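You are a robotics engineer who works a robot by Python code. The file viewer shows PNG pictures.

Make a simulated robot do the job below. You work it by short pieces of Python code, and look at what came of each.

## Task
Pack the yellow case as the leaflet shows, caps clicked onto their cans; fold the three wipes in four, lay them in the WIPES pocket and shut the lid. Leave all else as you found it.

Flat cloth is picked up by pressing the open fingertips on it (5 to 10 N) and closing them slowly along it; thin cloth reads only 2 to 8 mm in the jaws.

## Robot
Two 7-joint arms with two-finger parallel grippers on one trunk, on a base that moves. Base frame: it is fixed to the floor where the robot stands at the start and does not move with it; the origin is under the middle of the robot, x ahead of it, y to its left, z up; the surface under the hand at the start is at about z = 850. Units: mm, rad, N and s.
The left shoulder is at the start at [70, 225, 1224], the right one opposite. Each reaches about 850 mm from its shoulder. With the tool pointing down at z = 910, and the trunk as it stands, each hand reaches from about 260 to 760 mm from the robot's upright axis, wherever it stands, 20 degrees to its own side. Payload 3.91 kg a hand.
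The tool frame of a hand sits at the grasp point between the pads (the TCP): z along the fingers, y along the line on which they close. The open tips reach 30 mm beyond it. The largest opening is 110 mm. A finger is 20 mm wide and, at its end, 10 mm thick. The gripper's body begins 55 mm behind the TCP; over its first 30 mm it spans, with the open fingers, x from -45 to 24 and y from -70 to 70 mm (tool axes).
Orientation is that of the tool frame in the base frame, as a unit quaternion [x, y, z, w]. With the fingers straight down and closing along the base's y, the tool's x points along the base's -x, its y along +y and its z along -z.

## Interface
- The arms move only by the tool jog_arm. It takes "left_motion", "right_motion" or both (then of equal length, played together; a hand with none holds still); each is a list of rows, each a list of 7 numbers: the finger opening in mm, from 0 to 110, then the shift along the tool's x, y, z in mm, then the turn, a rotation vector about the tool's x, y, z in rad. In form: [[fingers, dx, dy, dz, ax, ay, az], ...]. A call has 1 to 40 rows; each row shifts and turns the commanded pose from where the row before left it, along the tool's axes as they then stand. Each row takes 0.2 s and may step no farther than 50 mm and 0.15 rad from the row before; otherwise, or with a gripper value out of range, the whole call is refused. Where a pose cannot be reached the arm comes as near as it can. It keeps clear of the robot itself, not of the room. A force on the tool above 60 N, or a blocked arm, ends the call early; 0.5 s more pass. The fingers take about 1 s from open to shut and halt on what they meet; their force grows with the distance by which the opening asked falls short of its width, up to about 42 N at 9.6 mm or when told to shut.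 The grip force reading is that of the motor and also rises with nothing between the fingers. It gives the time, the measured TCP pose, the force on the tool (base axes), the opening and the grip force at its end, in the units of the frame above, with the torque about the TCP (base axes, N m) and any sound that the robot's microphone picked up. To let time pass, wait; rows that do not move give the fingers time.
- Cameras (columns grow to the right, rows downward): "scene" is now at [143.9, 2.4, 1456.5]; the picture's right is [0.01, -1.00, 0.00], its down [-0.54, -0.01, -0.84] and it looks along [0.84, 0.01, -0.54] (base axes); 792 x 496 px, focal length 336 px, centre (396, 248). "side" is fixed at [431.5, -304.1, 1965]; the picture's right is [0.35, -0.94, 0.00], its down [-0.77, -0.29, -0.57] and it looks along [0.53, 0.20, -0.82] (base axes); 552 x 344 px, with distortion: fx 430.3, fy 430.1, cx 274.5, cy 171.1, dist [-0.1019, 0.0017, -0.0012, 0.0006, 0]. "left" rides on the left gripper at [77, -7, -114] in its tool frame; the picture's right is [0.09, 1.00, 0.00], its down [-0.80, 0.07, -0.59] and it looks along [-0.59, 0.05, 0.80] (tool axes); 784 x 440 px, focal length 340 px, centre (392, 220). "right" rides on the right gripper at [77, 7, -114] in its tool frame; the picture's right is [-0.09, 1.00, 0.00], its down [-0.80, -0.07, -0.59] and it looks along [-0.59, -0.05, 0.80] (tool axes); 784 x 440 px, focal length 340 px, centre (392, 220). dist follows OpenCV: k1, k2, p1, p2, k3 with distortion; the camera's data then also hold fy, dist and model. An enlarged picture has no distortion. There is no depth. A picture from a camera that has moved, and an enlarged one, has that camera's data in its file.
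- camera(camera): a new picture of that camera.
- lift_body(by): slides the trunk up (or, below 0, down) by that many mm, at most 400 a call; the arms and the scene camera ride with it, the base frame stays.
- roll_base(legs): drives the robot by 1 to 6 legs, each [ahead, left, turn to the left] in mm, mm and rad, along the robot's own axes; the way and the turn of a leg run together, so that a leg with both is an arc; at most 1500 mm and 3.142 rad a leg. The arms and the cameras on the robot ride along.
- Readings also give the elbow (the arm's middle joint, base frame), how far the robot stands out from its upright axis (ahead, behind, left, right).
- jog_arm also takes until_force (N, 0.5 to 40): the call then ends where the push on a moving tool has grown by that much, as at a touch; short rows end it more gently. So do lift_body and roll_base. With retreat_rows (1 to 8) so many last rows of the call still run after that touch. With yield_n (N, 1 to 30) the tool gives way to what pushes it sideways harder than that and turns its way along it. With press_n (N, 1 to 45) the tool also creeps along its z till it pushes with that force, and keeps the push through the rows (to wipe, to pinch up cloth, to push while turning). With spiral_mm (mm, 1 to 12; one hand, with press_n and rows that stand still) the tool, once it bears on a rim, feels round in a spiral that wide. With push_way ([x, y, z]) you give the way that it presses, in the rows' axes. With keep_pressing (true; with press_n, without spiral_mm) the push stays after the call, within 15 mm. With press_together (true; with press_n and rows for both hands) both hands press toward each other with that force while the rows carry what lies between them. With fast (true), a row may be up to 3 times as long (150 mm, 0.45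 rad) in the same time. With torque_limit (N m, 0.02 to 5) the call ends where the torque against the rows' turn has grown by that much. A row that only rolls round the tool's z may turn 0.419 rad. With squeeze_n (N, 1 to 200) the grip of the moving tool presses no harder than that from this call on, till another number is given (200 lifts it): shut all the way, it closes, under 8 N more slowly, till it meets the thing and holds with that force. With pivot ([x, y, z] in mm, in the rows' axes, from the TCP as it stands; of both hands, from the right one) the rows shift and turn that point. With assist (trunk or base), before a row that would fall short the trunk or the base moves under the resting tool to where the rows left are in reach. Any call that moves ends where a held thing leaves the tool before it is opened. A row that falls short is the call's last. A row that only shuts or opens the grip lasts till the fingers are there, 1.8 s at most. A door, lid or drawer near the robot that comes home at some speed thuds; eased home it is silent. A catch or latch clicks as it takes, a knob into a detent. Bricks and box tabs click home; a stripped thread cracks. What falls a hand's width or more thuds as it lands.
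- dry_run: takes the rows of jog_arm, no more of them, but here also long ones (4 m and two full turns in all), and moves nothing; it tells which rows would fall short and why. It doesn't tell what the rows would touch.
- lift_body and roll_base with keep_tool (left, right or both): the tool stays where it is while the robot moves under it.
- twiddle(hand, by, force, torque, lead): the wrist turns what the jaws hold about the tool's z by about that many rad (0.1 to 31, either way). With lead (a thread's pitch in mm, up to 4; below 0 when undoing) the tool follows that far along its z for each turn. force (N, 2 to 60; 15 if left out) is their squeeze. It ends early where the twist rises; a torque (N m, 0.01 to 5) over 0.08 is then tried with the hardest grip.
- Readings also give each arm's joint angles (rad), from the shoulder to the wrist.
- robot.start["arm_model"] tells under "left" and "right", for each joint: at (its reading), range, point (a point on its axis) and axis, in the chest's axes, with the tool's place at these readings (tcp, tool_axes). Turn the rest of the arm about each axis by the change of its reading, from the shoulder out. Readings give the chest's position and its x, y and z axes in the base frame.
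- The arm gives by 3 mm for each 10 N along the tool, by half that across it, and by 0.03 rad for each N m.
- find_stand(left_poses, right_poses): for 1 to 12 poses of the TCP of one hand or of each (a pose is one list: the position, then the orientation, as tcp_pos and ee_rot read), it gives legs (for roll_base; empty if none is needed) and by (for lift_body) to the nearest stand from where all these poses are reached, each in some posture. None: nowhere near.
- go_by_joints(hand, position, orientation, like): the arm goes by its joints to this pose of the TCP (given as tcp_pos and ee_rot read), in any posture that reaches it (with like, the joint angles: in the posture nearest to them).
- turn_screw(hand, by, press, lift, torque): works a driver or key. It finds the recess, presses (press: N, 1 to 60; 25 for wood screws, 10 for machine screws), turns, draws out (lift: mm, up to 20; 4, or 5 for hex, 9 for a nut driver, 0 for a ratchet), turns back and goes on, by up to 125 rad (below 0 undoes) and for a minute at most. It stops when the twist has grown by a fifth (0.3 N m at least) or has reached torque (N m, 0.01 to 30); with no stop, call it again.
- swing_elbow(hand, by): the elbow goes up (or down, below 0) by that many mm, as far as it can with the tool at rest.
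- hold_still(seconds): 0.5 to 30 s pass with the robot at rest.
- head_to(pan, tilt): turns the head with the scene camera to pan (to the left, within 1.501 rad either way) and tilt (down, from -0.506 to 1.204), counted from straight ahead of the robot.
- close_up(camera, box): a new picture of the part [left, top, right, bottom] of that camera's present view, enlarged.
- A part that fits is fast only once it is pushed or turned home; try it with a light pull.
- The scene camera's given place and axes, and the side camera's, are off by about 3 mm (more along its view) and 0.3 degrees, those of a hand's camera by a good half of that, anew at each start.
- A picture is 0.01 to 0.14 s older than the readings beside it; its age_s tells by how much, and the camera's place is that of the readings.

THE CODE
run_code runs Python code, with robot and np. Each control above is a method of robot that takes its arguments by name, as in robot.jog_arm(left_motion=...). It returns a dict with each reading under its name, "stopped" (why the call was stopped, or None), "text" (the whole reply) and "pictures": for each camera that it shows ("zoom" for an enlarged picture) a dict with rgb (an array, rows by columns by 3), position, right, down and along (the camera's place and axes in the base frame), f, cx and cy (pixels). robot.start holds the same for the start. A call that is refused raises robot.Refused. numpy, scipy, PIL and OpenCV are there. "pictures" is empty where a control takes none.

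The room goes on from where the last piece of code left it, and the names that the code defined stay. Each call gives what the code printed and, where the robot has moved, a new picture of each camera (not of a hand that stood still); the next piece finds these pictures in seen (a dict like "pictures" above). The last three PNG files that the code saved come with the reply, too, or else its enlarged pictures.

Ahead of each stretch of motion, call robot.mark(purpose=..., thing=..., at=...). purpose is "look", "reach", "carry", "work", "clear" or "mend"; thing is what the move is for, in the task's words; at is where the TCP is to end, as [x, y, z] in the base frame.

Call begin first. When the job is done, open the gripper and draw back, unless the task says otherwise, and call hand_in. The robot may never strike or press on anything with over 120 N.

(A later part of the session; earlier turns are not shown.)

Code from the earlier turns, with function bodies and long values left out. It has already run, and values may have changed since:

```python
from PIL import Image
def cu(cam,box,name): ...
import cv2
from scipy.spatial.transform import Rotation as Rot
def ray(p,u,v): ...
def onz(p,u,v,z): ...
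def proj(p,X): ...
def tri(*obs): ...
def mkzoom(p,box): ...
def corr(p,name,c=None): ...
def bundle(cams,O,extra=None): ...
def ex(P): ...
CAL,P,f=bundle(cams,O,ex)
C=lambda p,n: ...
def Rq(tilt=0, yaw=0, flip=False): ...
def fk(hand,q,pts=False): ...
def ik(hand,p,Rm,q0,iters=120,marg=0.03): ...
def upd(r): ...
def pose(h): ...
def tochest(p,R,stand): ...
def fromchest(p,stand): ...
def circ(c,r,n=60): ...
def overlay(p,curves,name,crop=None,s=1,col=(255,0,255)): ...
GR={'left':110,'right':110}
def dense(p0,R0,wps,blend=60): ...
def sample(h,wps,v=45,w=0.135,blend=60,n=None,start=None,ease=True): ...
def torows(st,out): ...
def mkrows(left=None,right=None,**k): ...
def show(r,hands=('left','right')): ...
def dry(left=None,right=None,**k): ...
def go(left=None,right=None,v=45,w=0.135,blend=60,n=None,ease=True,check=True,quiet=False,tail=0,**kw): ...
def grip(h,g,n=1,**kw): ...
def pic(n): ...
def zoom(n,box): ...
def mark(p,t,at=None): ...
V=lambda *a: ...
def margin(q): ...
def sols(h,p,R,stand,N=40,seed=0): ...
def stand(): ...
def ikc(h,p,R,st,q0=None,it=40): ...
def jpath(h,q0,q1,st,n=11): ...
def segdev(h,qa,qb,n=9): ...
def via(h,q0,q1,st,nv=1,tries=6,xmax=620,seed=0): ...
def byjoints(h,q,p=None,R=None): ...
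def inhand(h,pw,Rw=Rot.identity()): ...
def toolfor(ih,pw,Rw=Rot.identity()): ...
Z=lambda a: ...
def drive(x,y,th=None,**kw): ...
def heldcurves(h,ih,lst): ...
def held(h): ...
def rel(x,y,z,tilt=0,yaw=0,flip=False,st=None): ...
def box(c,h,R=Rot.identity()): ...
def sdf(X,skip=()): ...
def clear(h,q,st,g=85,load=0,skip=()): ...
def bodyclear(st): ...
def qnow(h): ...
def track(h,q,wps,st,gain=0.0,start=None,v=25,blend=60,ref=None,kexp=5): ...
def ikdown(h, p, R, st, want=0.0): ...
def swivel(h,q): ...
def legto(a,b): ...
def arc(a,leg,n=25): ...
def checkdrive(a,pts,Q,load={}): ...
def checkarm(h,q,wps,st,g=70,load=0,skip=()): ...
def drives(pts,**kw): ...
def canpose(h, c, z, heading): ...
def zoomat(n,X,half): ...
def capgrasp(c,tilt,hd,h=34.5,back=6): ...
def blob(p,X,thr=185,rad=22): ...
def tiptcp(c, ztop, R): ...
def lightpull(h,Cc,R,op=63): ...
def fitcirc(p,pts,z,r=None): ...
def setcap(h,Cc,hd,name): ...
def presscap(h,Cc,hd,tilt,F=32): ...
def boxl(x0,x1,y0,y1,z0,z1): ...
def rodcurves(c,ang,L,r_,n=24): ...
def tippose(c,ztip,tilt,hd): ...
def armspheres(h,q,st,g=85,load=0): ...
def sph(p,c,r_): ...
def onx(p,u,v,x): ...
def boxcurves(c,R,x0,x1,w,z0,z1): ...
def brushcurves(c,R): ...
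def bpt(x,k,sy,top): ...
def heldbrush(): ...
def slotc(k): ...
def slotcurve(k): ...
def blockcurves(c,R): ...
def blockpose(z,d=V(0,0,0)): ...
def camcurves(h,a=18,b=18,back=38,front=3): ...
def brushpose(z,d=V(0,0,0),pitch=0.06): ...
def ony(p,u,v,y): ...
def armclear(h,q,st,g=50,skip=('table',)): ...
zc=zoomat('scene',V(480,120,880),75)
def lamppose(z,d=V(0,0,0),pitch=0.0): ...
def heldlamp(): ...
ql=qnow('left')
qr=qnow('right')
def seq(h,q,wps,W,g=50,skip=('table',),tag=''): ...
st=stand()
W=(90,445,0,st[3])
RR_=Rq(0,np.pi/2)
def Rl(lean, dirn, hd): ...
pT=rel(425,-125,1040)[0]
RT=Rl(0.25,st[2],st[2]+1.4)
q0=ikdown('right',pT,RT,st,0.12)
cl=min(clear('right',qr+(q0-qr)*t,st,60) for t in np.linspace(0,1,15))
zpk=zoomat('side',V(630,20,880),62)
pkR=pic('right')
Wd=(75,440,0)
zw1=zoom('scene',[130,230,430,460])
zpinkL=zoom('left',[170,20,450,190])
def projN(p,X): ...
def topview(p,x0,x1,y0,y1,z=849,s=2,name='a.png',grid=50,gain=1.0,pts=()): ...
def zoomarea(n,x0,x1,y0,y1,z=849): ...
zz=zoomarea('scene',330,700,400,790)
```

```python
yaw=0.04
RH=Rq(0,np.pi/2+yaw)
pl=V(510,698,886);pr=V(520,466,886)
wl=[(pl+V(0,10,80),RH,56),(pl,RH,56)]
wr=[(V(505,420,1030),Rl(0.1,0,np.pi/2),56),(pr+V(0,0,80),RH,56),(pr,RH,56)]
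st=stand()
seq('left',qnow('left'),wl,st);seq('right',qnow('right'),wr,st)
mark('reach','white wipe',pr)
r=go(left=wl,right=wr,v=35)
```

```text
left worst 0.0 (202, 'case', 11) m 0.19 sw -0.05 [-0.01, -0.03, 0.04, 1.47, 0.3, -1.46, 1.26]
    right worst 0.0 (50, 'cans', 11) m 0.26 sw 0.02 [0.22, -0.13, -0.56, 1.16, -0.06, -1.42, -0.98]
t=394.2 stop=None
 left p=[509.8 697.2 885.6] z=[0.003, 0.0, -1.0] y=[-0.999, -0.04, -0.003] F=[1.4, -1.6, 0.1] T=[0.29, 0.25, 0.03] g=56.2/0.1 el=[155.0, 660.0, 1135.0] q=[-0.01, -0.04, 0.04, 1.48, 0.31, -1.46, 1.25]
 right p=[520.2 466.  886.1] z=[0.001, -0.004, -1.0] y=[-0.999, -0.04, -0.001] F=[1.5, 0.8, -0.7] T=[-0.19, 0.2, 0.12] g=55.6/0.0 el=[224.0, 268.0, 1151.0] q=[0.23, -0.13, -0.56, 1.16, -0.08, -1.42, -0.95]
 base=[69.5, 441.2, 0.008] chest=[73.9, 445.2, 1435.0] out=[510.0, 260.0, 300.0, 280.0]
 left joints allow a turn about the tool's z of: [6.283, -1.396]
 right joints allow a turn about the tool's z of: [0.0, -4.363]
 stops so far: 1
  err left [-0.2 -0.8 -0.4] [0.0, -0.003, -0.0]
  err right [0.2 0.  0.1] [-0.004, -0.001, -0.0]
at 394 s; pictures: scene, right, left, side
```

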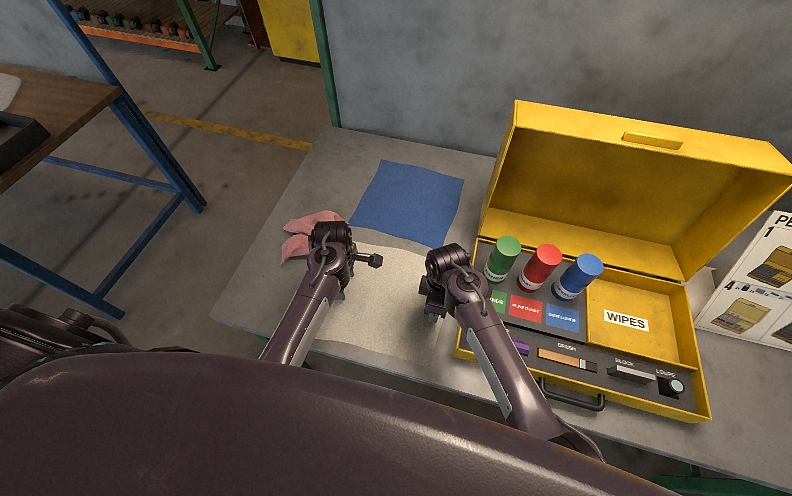

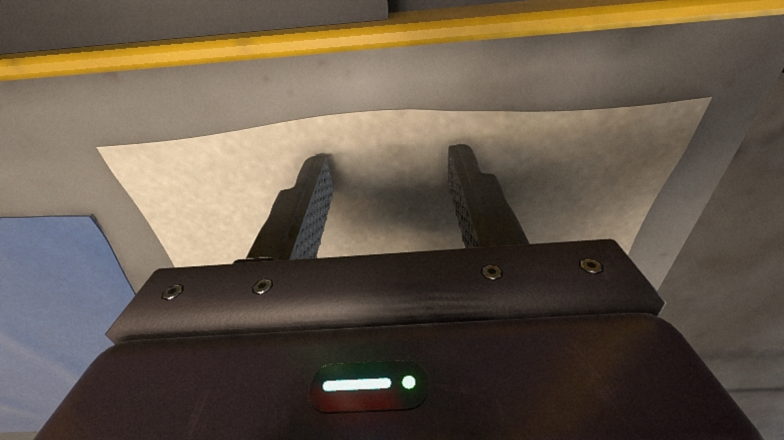

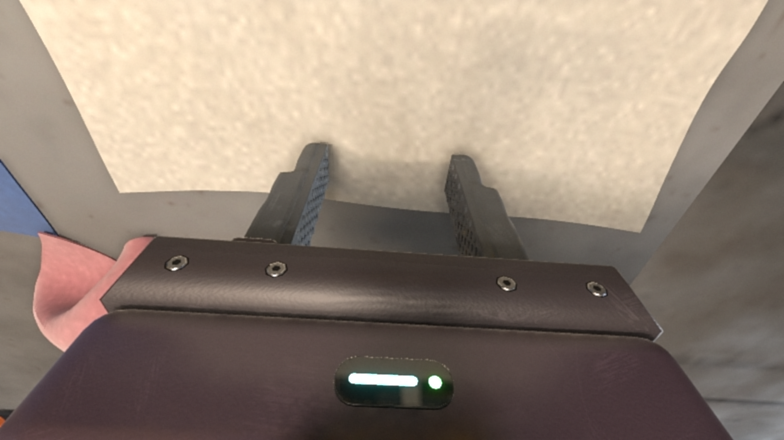

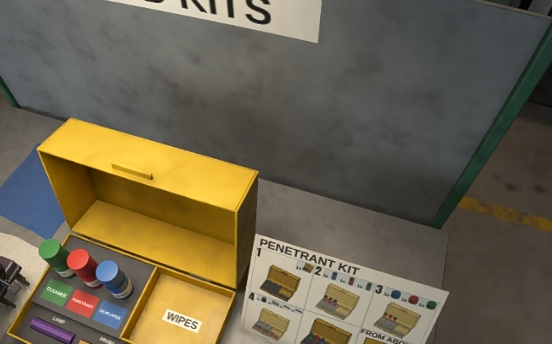

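```python
def pinch(hands,g0=56,F=7,pre=6,step=7,sq=30):
    gs=[g0]*pre+list(np.arange(g0-step,0,-step))+[0,0]
    m={h+'_motion':[[float(g),0,0,0,0,0,0] for g in gs] for h in hands}
    r=upd(robot.jog_arm(**m,press_n=F,squeeze_n=sq))
    for h in hands:GR[h]=0
    show(r,hands);return r
mark('reach','white wipe',V(520,466,879))
r=pinch(['left','right'])
```

```text
t=402.4 stop=None
 left p=[511.  696.4 881.4] z=[0.008, 0.003, -1.0] y=[-0.999, -0.04, -0.009] F=[0.2, -0.2, 8.0] T=[0.03, 0.24, 0.04] g=2.7/26.1 el=[158.0, 659.0, 1135.0] q=[-0.0, -0.04, 0.04, 1.46, 0.32, -1.44, 1.25]
 right p=[520.8 467.4 880.7] z=[0.006, 0.003, -1.0] y=[-0.999, -0.042, -0.006] F=[0.6, 1.0, 6.7] T=[-0.14, 0.15, 0.1] g=8.8/24.4 el=[227.0, 270.0, 1152.0] q=[0.24, -0.13, -0.56, 1.13, -0.09, -1.4, -0.95]
 base=[69.5, 441.2, 0.008] chest=[71.8, 444.9, 1435.1] out=[510.0, 260.0, 300.0, 290.0]
 left joints allow a turn about the tool's z of: [6.283, -1.222]
 right joints allow a turn about the tool's z of: [0.0, -4.363]
 stops so far: 1
at 402 s; pictures: scene, right, left, side
```

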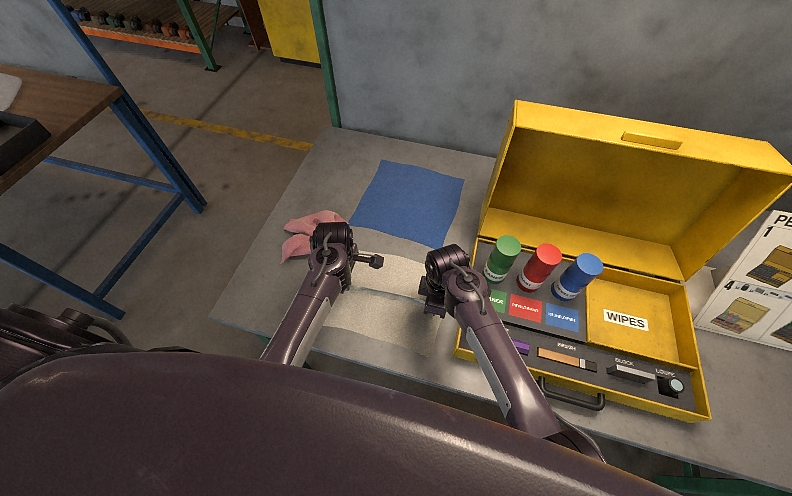

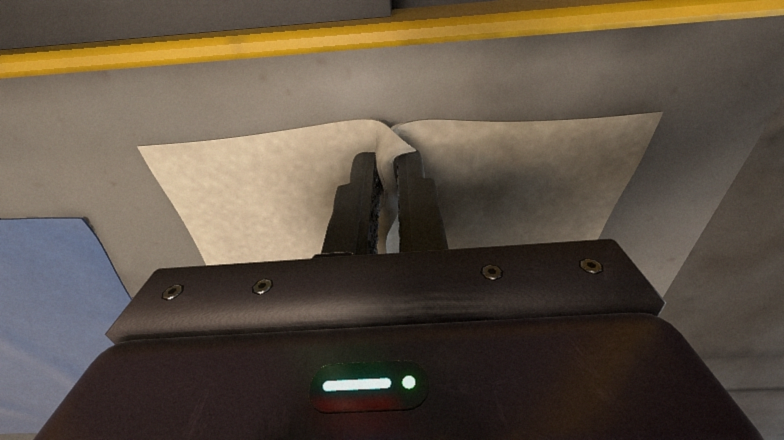

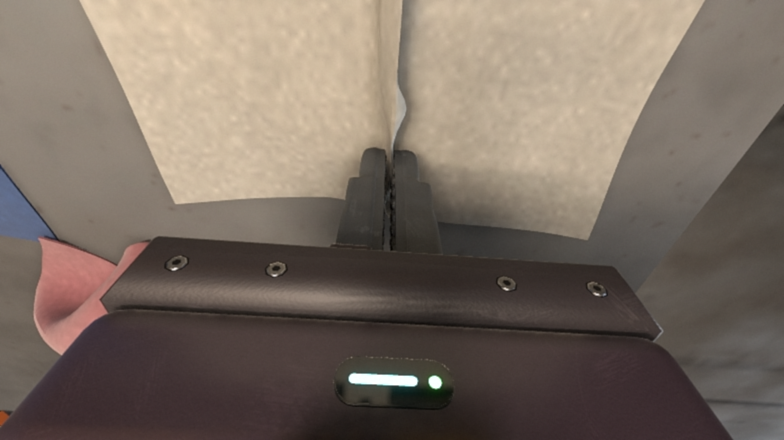

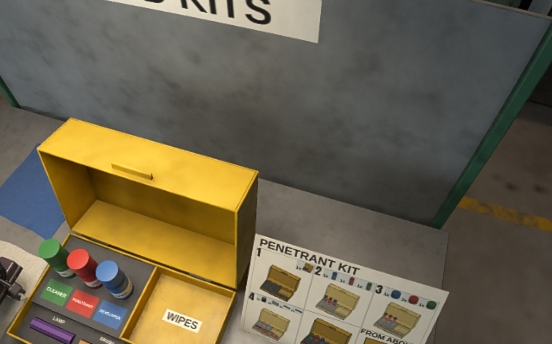

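```python
pl,Rl_=pose('left');pr,Rr_=pose('right')
d1=V(10,3,70);d2=V(62,12,145)
wl=[(pl+d1,RH,0),(pl+d2,RH,0)];wr=[(pr+d1,RH,0),(pr+d2,RH,0)]
seq('left',qnow('left'),wl,st,g=10);seq('right',qnow('right'),wr,st,g=10)
mark('work','white wipe',pr+d2)
r=go(left=wl,right=wr,v=22)
zz=zoomat('scene',V(560,590,930),70);Image.fromarray(zz['rgb']).save('a.png')
zz=zoomat('side',V(560,590,930),60);Image.fromarray(zz['rgb']).save('b.png')
```

```text
left worst 0.0 (210, 'case', 11) m 0.18 sw 0.07 [0.2, 0.08, -0.03, 1.61, 0.33, -1.83, 1.3]
    right worst 0.0 (43, 'cans', 11) m 0.17 sw -0.01 [0.4, -0.23, -0.45, 1.28, -0.11, -1.74, -0.99]
t=407.2 stop=None
 left p=[ 573.5  709.5 1023. ] z=[-0.004, -0.001, -1.0] y=[-0.999, -0.04, 0.004] F=[0.2, -0.6, -0.3] T=[0.04, 0.01, -0.11] g=2.7/25.9 el=[219.0, 694.0, 1146.0] q=[0.21, 0.08, -0.04, 1.61, 0.35, -1.83, 1.29]
 right p=[ 582.9  479.1 1020.9] z=[-0.007, -0.002, -1.0] y=[-0.999, -0.042, 0.007] F=[-2.1, -0.1, -2.4] T=[-0.06, -0.27, -0.09] g=7.7/23.7 el=[429.0, 245.0, 1353.0] q=[1.3, -0.01, -1.66, 0.97, -1.35, -0.18, 0.94]
 base=[69.5, 441.2, 0.008] chest=[75.6, 445.5, 1434.5] out=[580.0, 260.0, 310.0, 280.0]
 left joints allow a turn about the tool's z of: [1.047, -2.269]
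 right joints allow a turn about the tool's z of: [2.094, -4.538]
 stops so far: 1
  err left [ 0.5  1.1 -3.4] [-0.001, 0.004, -0.0]
  err right [ 0.1 -0.3 -4.8] [-0.002, 0.007, 0.002]
at 409 s; pictures: scene, right, left, side, a.png, b.png
```

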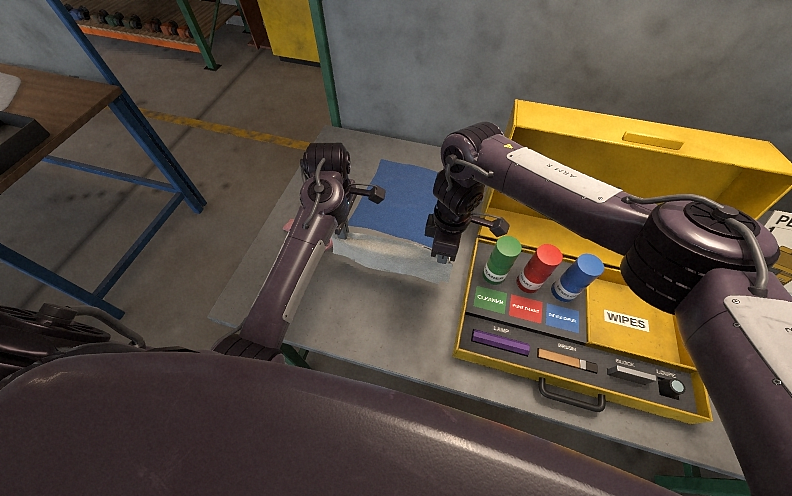

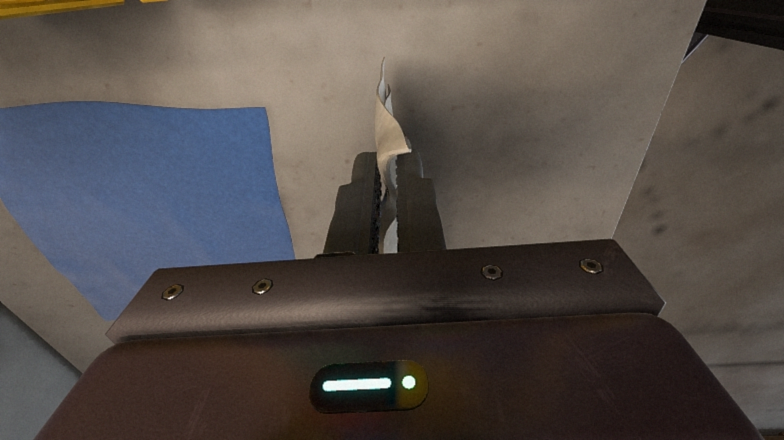

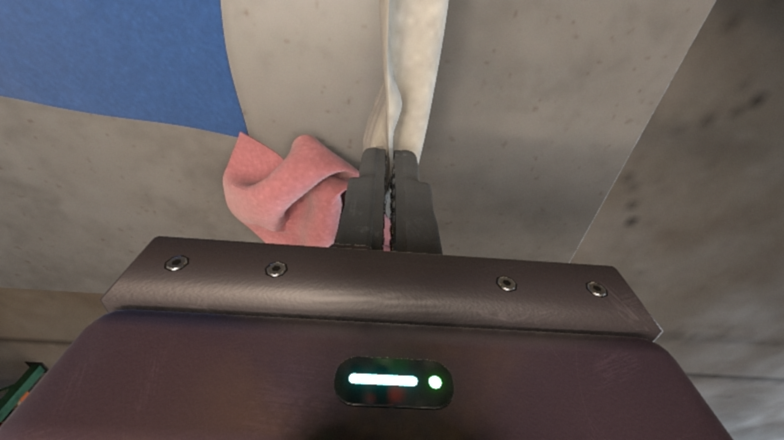

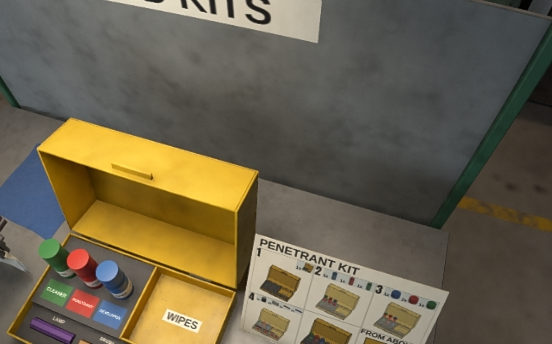

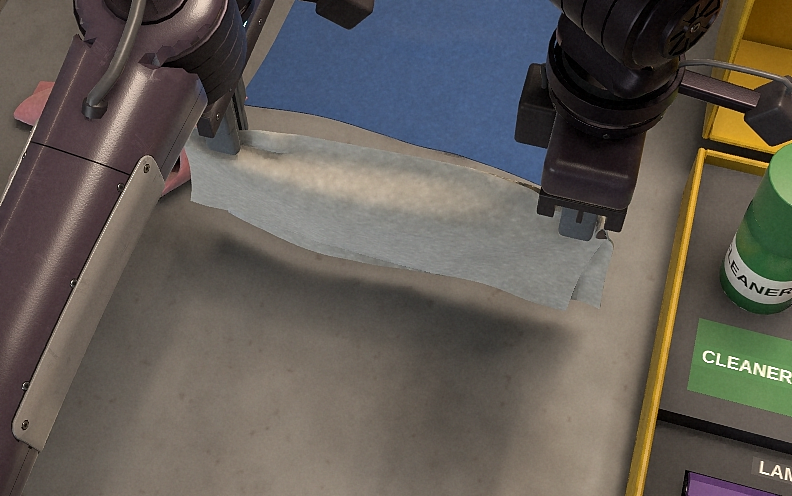

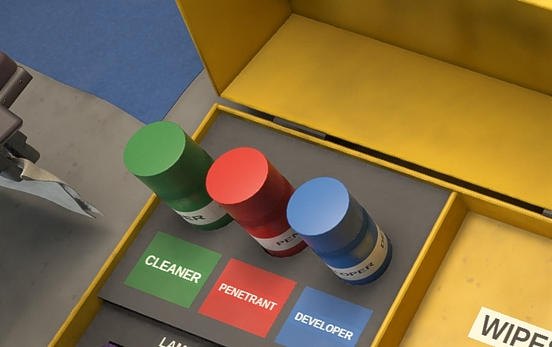

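```python
ZC=850.0
def tip(h):
    p,R=pose(h);return p+R.apply([0,0,30])
def attip(t,R,g=None): return (np.array(t,float)-R.apply([0,0,30]),R,g)
def laypath(t0,dirn,R0,L=116,lead=22,lean=0.6,hend=15,z0=None,extra=12):
    z0=ZC if z0 is None else z0
    u=V(np.cos(dirn),np.sin(dirn),0);b=V(t0[0],t0[1],z0);out=[]
    for f,dx in((1.0,0),(0.78,0.47),(0.5,0.80),(0.25,0.98),(None,None)):
        h=hend if f is None else f*L; d=L+extra if f is None else dx*L
        a=lean*(1 if f is None else (1.05-f))
        Rr=Z(dirn+np.pi)*Rot.from_euler('y',-a)*Z(-dirn-np.pi)*R0
        out.append(attip(b+u*(lead+d)+V(0,0,h),Rr,0))
    return out
dirn=np.pi+yaw
wl=laypath(tip('left'),dirn,RH);wr=laypath(tip('right')+V(0,0,2),dirn,RH)
print([w[0] for w in wr])
st=stand();seq('left',qnow('left'),wl,st,g=10);seq('right',qnow('right'),wr,st,g=10)
print(dry(left=wl,right=wr,v=22))
```

```text
[array([559.8, 478.1, 996. ]), array([501.4, 475.8, 970.1]), array([458.3, 474.1, 936.4]), array([433.3, 473.1, 905.6]), array([415.9, 472.4, 889.8])]
    left worst 0.2 (213, 'case', 11) m 0.05 sw -0.28 [-0.61, -0.35, 0.34, 1.89, -0.22, -0.65, 1.3]
    right worst 0.0 (62, 'case', 22) m 0.15 sw 1.59 [1.01, 0.07, -2.16, 1.55, -0.75, -1.13, 1.29]
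every row is in reach
at 409 s; pictures: scene, side
```

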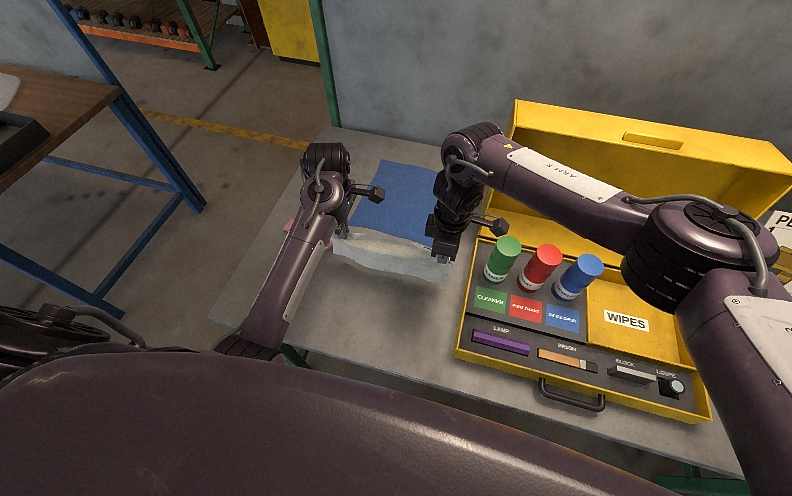

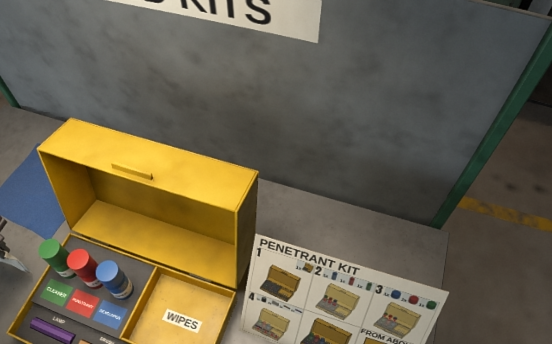

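```python
wl=laypath(tip('left'),dirn,RH,lean=0.42,hend=14);wr=laypath(tip('right')+V(0,0,2),dirn,RH,lean=0.42,hend=14)
seq('left',qnow('left'),wl,st,g=10);seq('right',qnow('right'),wr,st,g=10)
mark('work','white wipe',wr[-1][0])
r=go(left=wl,right=wr,v=20)
zz=zoomarea('scene',330,700,400,790);topview(zz,330,700,400,790)
```

```text
left worst 0.1 (212, 'case', 11) m 0.05 sw -0.29 [-0.53, -0.33, 0.29, 1.9, -0.06, -0.91, 1.22]
    right worst 0.0 (62, 'case', 22) m 0.15 sw 1.56 [1.01, 0.12, -2.03, 1.53, -0.87, -0.94, 1.25]
t=412.2 stop=None
 left p=[410.7 702.2 891.7] z=[0.402, 0.021, -0.915] y=[-0.914, -0.039, -0.403] F=[0.4, -1.9, 2.2] T=[0.27, 0.29, 0.05] g=2.7/25.6 el=[-10.0, 656.0, 1174.0] q=[-0.58, -0.05, 0.12, 1.91, -0.09, -0.9, 1.57]
 right p=[420.9 472.5 891.8] z=[0.412, 0.015, -0.911] y=[-0.911, -0.031, -0.412] F=[2.8, -0.6, -1.0] T=[0.27, 0.53, 0.23] g=7.5/23.5 el=[389.0, 200.0, 1267.0] q=[1.0, 0.13, -2.02, 1.53, -0.86, -0.95, 1.24]
 base=[69.5, 441.2, 0.008] chest=[72.8, 445.2, 1435.0] out=[390.0, 260.0, 300.0, 310.0]
 left joints allow a turn about the tool's z of: [6.283, -0.175]
 right joints allow a turn about the tool's z of: [4.712, -4.887]
 stops so far: 1
  err left [-0.6 -0.8  0.3] [0.003, 0.006, 0.004]
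  err right [ 0.3 -0.1  0.4] [0.001, -0.005, -0.005]
at 412 s; pictures: scene, right, left, side, a.png
```

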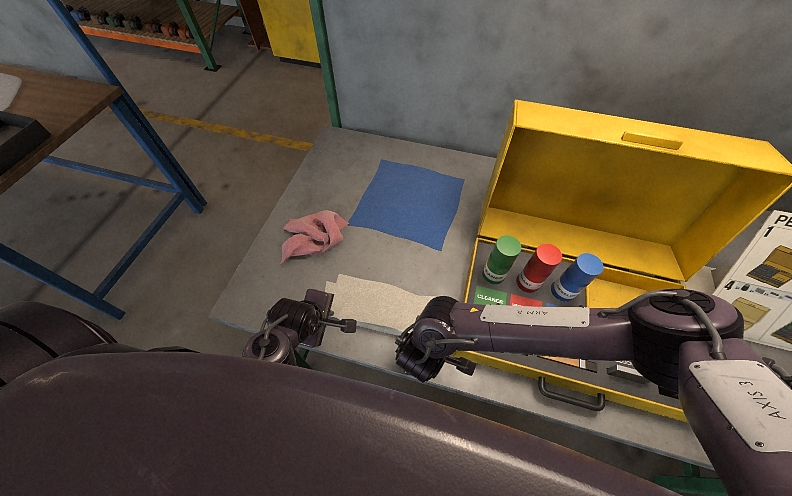

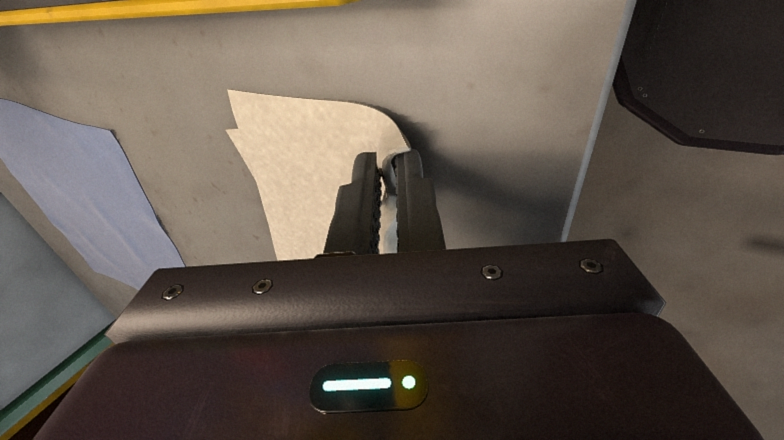

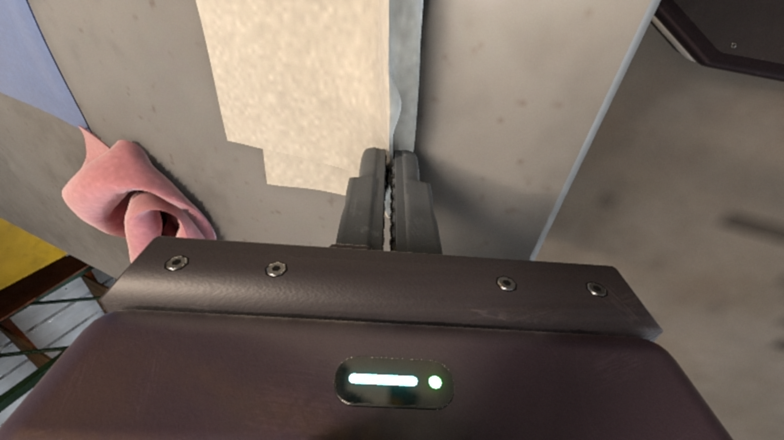

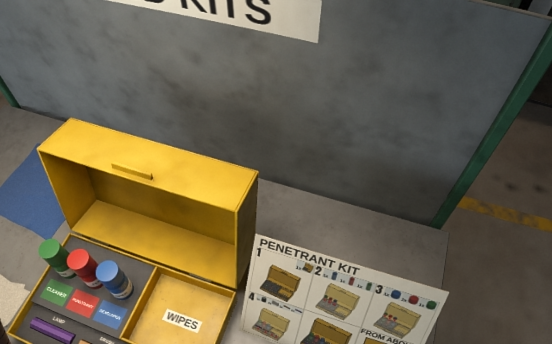

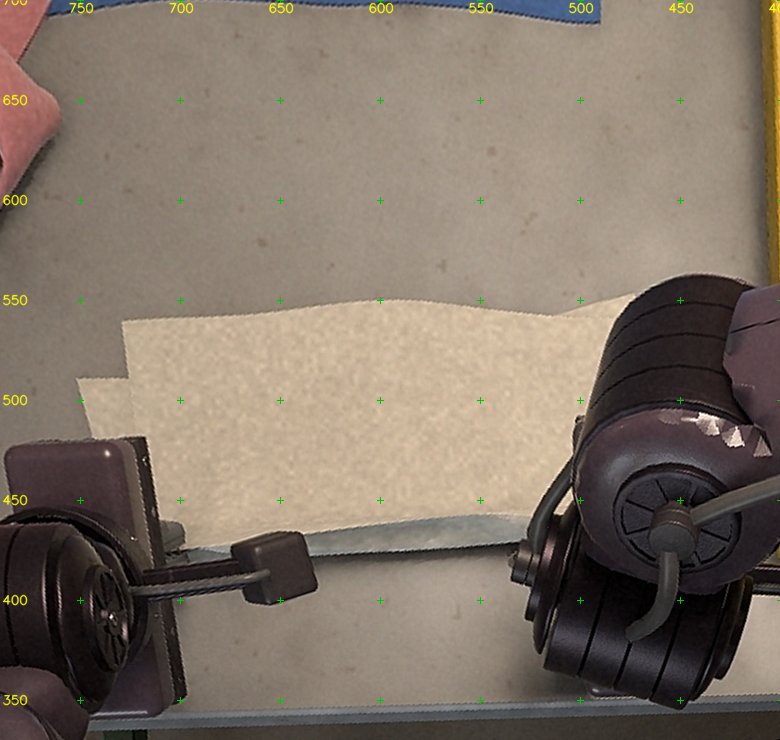

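```python
u=V(np.cos(dirn),np.sin(dirn),0)
def release(hands,g=22):
    m={h+'_motion':[[g,0,0,0,0,0,0]] for h in hands}
    r=upd(robot.jog_arm(**m))
    for h in hands:GR[h]=g
    return r
mark('clear','white wipe',V(430,420,1000))
r=release(['left','right'],20)
pl,Rl_=pose('left');pr,Rr_=pose('right')
wl=[(pl+u*26+V(0,0,10),Rl_,20),(pl+u*28+V(0,10,50),Rl_,20),(V(430,800,1000),Rl(0.15,0,np.pi/2),40)]
wr=[(pr+u*26+V(0,0,10),Rr_,20),(pr+u*28+V(0,0,50),Rr_,20),(V(440,470,1000),Rl(0.15,0,1.0),40)]
seq('left',qnow('left'),wl,st,g=20);seq('right',qnow('right'),wr,st,g=20)
r=go(left=wl,right=wr,v=22,blend=20)
zz=zoomarea('scene',330,700,400,790);topview(zz,330,700,400,790)
```

```text
left worst 0.1 (219, 'case', 11) m 0.09 sw -0.25 [-0.1, -0.3, 0.74, 2.01, -0.73, -1.65, 1.5]
    right worst 0.2 (61, 'case', 20) m 0.05 sw 1.48 [1.09, 0.19, -1.64, 1.65, -1.42, -0.63, 2.01]
Traceback (most recent call last):
  File "code147", line 13, in <module>
    r=go(left=wl,right=wr,v=22,blend=20)
  File "code16", line 70, in go
    if 'every row is in reach' not in t: raise RuntimeError(t)
                                         ^^^^^^^^^^^^^^^^^^^^^
RuntimeError: left hand would fall short: row 9, 10 (row 9: joint 5, 7 at its end (1 is at the shoulder); short by 17.0 mm and 0.052 rad; another posture of the arm reaches the last pose; with assist the robot looks for a place from which the rows are in reach)
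at 414 s; pictures: scene, right, left, side
```

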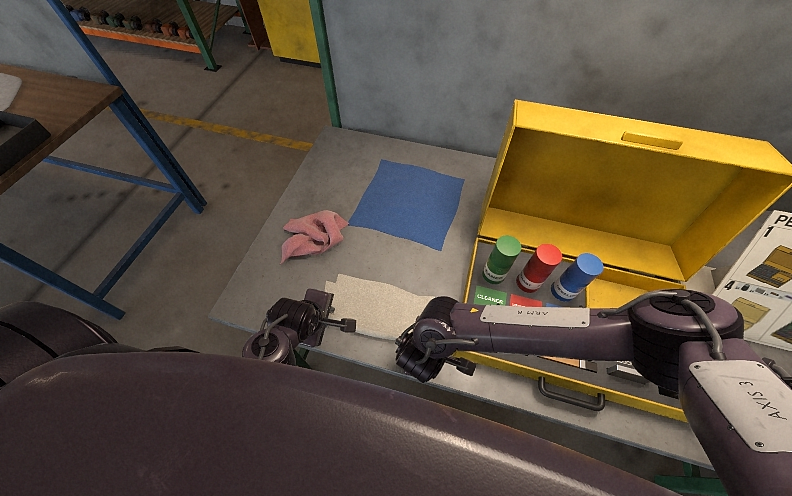

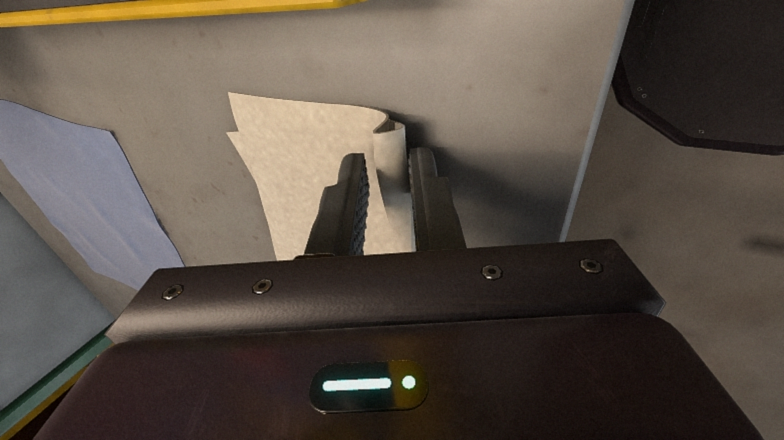

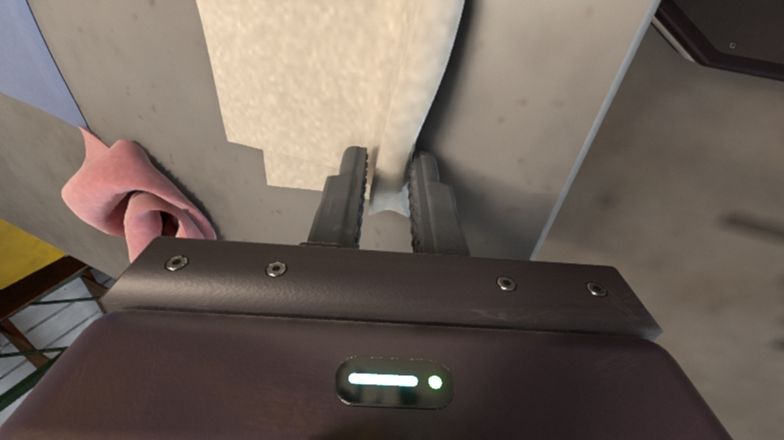

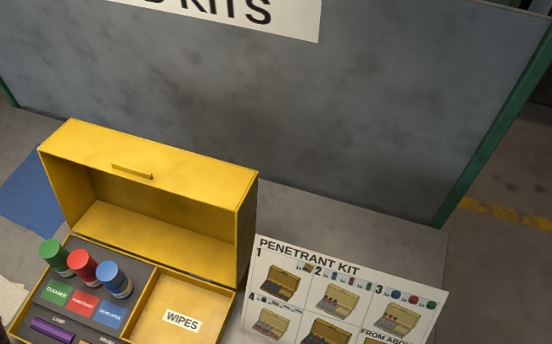

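```python
base_l=[(pl+u*26+V(0,0,10),Rl_,20),(pl+u*28+V(0,10,50),Rl_,20)]
for e in [(V(440,800,980),Rl(0.3,0,1.0),40),(V(450,830,980),Rl(0.3,0,0.8),40),(V(430,790,960),Rl(0.4,0,1.2),40)]:
    print(dry(left=base_l+[e],v=22,blend=20))
base_r=[(pr+u*26+V(0,0,10),Rr_,20),(pr+u*28+V(0,0,50),Rr_,20)]
for e in [(V(440,440,1000),Rl(0.3,0,0.8),40),(V(440,420,1010),Rl(0.3,0,0.5),40)]:
    print(dry(right=base_r+[e],v=22,blend=20))
    for tl in (0,0.2,0.35):
        print('   ',tl,dry(right=base_r+[e,(V(470,590,930),Rq(tl,0.04)),(V(475,590,880),Rq(tl,0.04))],v=40,blend=20))
```

```text
every row is in reach
every row is in reach
every row is in reach
every row is in reach
    0 right hand would fall short: row 15, 16 (row 15: the arm would meet the robot's body; short by 30.0 mm and 0.017 rad; the last pose is in reach with the trunk moved by -100.0 mm; with assist the robot looks for a place from which the rows are in reach)
    0.2 every row is in reach
    0.35 every row is in reach
every row is in reach
    0 right hand would fall short: row 16, 17 (row 16: the arm would meet the robot's body; short by 30.0 mm and 0.017 rad; the last pose is in reach with the trunk moved by -100.0 mm; with assist the robot looks for a place from which the rows are in reach)
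    0.2 right hand would fall short: row 17 (row 17: the arm would meet the robot's body; short by 6.0 mm and 0.0 rad; another posture of the arm reaches the last pose; with assist the robot looks for a place from which the rows are in reach)
    0.35 every row is in reach
at 414 s; pictures: scene, side
```

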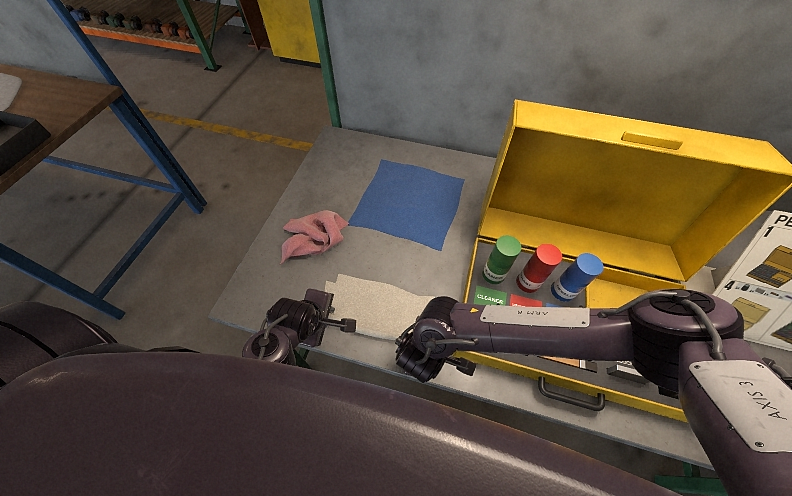

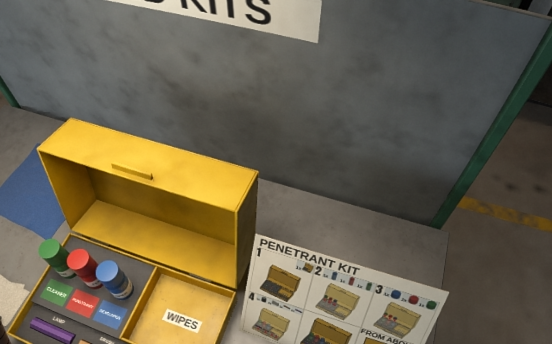

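```python
wl=base_l+[(V(450,830,985),Rl(0.3,0,0.8),40)];wr=base_r+[(V(435,440,1000),Rl(0.3,0,0.7),56)]
mark('clear','white wipe',wr[-1][0])
r=go(left=wl,right=wr,v=22,blend=20)
zz=zoomarea('scene',330,700,400,790);topview(zz,330,700,400,790)
```

```text
t=416.4 stop=None
 left p=[449.1 830.8 984.5] z=[0.297, -0.001, -0.955] y=[-0.685, 0.697, -0.214] F=[-0.4, -2.4, 0.4] T=[0.37, 0.22, 0.17] g=39.6/0.1 el=[124.0, 689.0, 1135.0] q=[-0.1, 0.02, 0.75, 1.83, -1.47, -1.28, 1.56]
 right p=[434.9 440.8 999.9] z=[0.294, -0.001, -0.956] y=[-0.62, 0.761, -0.192] F=[1.4, -0.8, -2.2] T=[0.07, 0.16, -0.04] g=55.6/0.1 el=[399.0, 155.0, 1296.0] q=[1.09, 0.29, -1.7, 1.8, -1.39, -0.81, 2.36]
 base=[69.5, 441.2, 0.008] chest=[73.4, 445.5, 1434.6] out=[420.0, 260.0, 490.0, 350.0]
 left joints allow a turn about the tool's z of: [5.411, -0.873]
 right joints allow a turn about the tool's z of: [0.698, -5.934]
 stops so far: 1
  err left [-0.9  0.8 -0.5] [-0.001, -0.001, -0.0]
  err right [-0.1  0.8 -0.1] [-0.003, 0.002, 0.006]
at 416 s; pictures: scene, right, left, side, a.png
```

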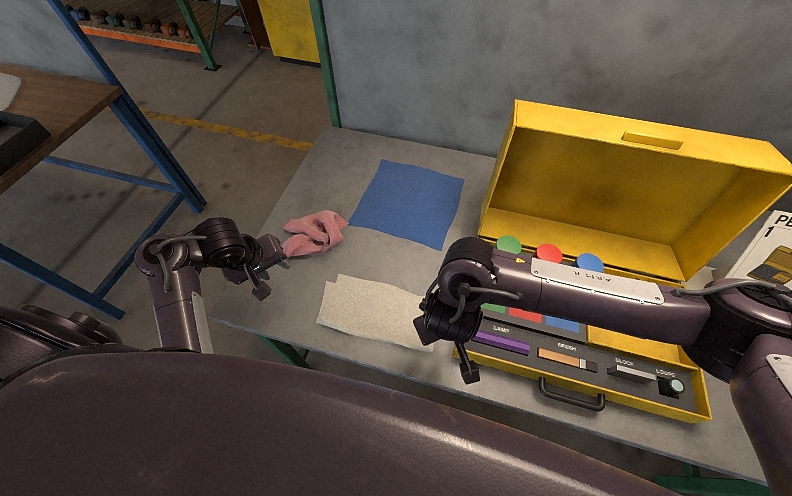

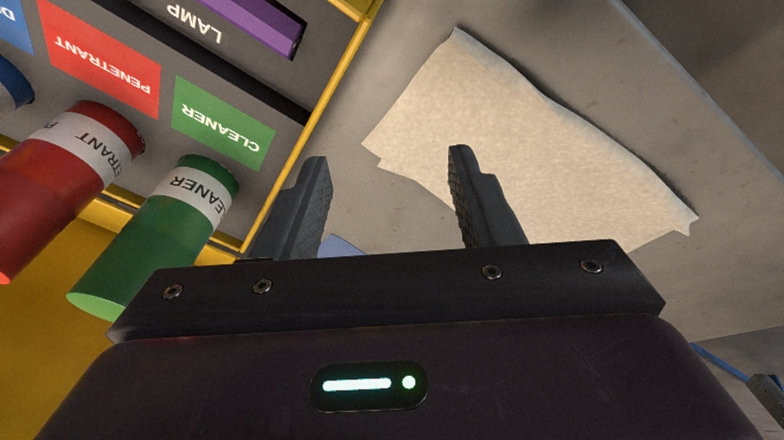

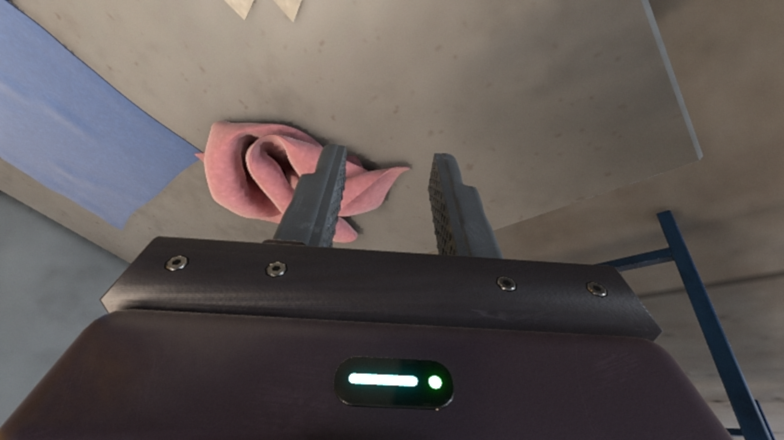

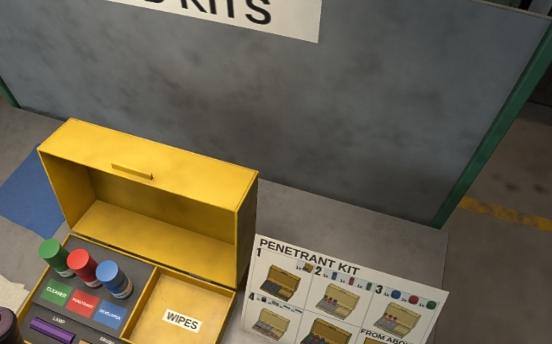

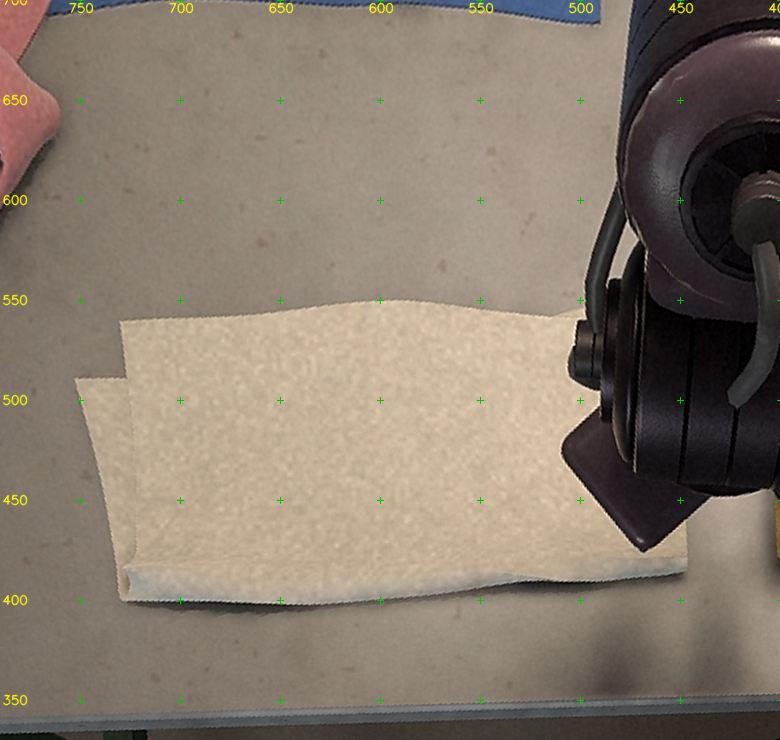

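```python
pr1=pic('right');topview(pr1,370,600,400,790,name='a.png')
zz=zoomat('scene',V(430,720,852),14);Image.fromarray(zz['rgb']).save('b.png')
zz=zoom('right',[560,120,740,260]);Image.fromarray(zz['rgb']).save('c.png')
```

```text
at 416 s; pictures: a.png, b.png, c.png
```

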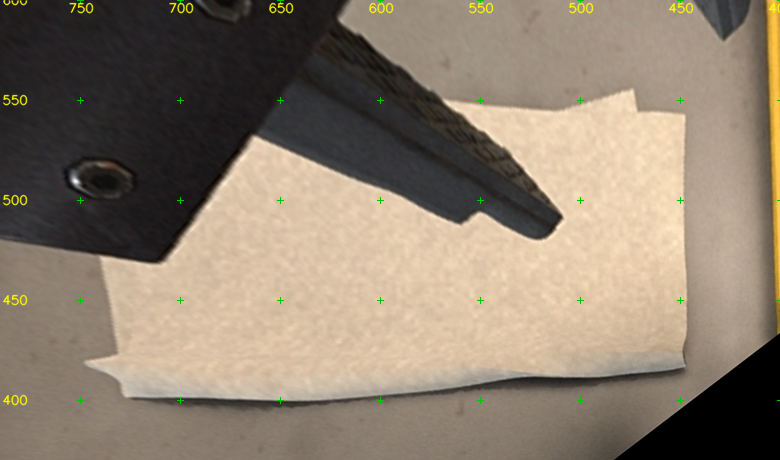

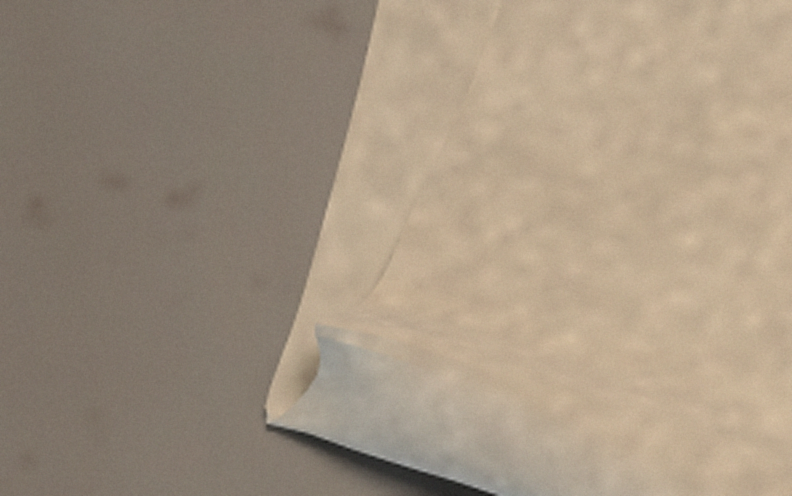

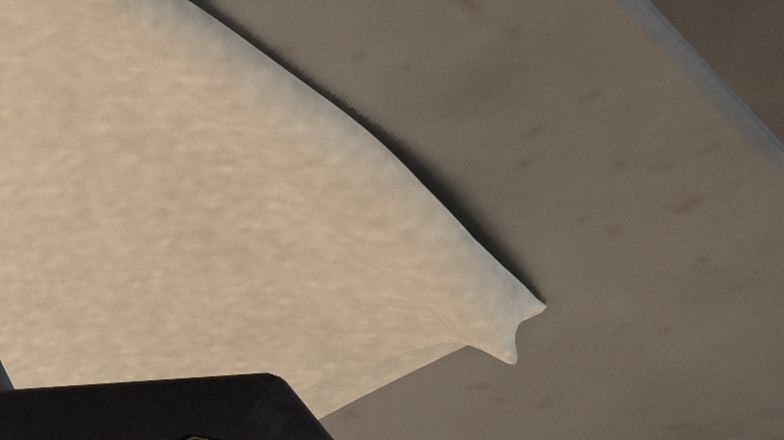

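```python
yaw2=0.07;R2=Rq(0.28,yaw2)
G2=tiptcp(V(470,594,0),859,R2)
wr=[(G2+V(-10,-10,60),R2,60),(G2,R2,60)]
print(G2,dry(right=wr,v=35))
print(dry(right=wr+[(G2+V(0,0,-8),R2),(G2+V(0,0,200),R2),(V(490,430,1100),R2),(V(500,200,1100),R2),(V(620,90,1050),R2),(V(620,-50,905),Z(-np.pi/2+np.pi)*Rot.from_euler('y',-0.4)*Z(-np.pi/2)*R2)],v=48))
topview(zc,480,780,-140,180,z=906,name='a.png');topview(pkR,480,780,-140,180,z=906,name='b.png');topview(zpk,480,780,-140,180,z=906,name='c.png')
```

```text
[469.9 594.  890.2] every row is in reach
right hand would fall short: row 11, 12 (row 11: joint 5, 7 at its end (1 is at the shoulder); short by 35.0 mm and 0.0 rad; another posture of the arm reaches the last pose; with assist the robot looks for a place from which the rows are in reach)
at 416 s; pictures: scene, side, a.png, b.png, c.png
```

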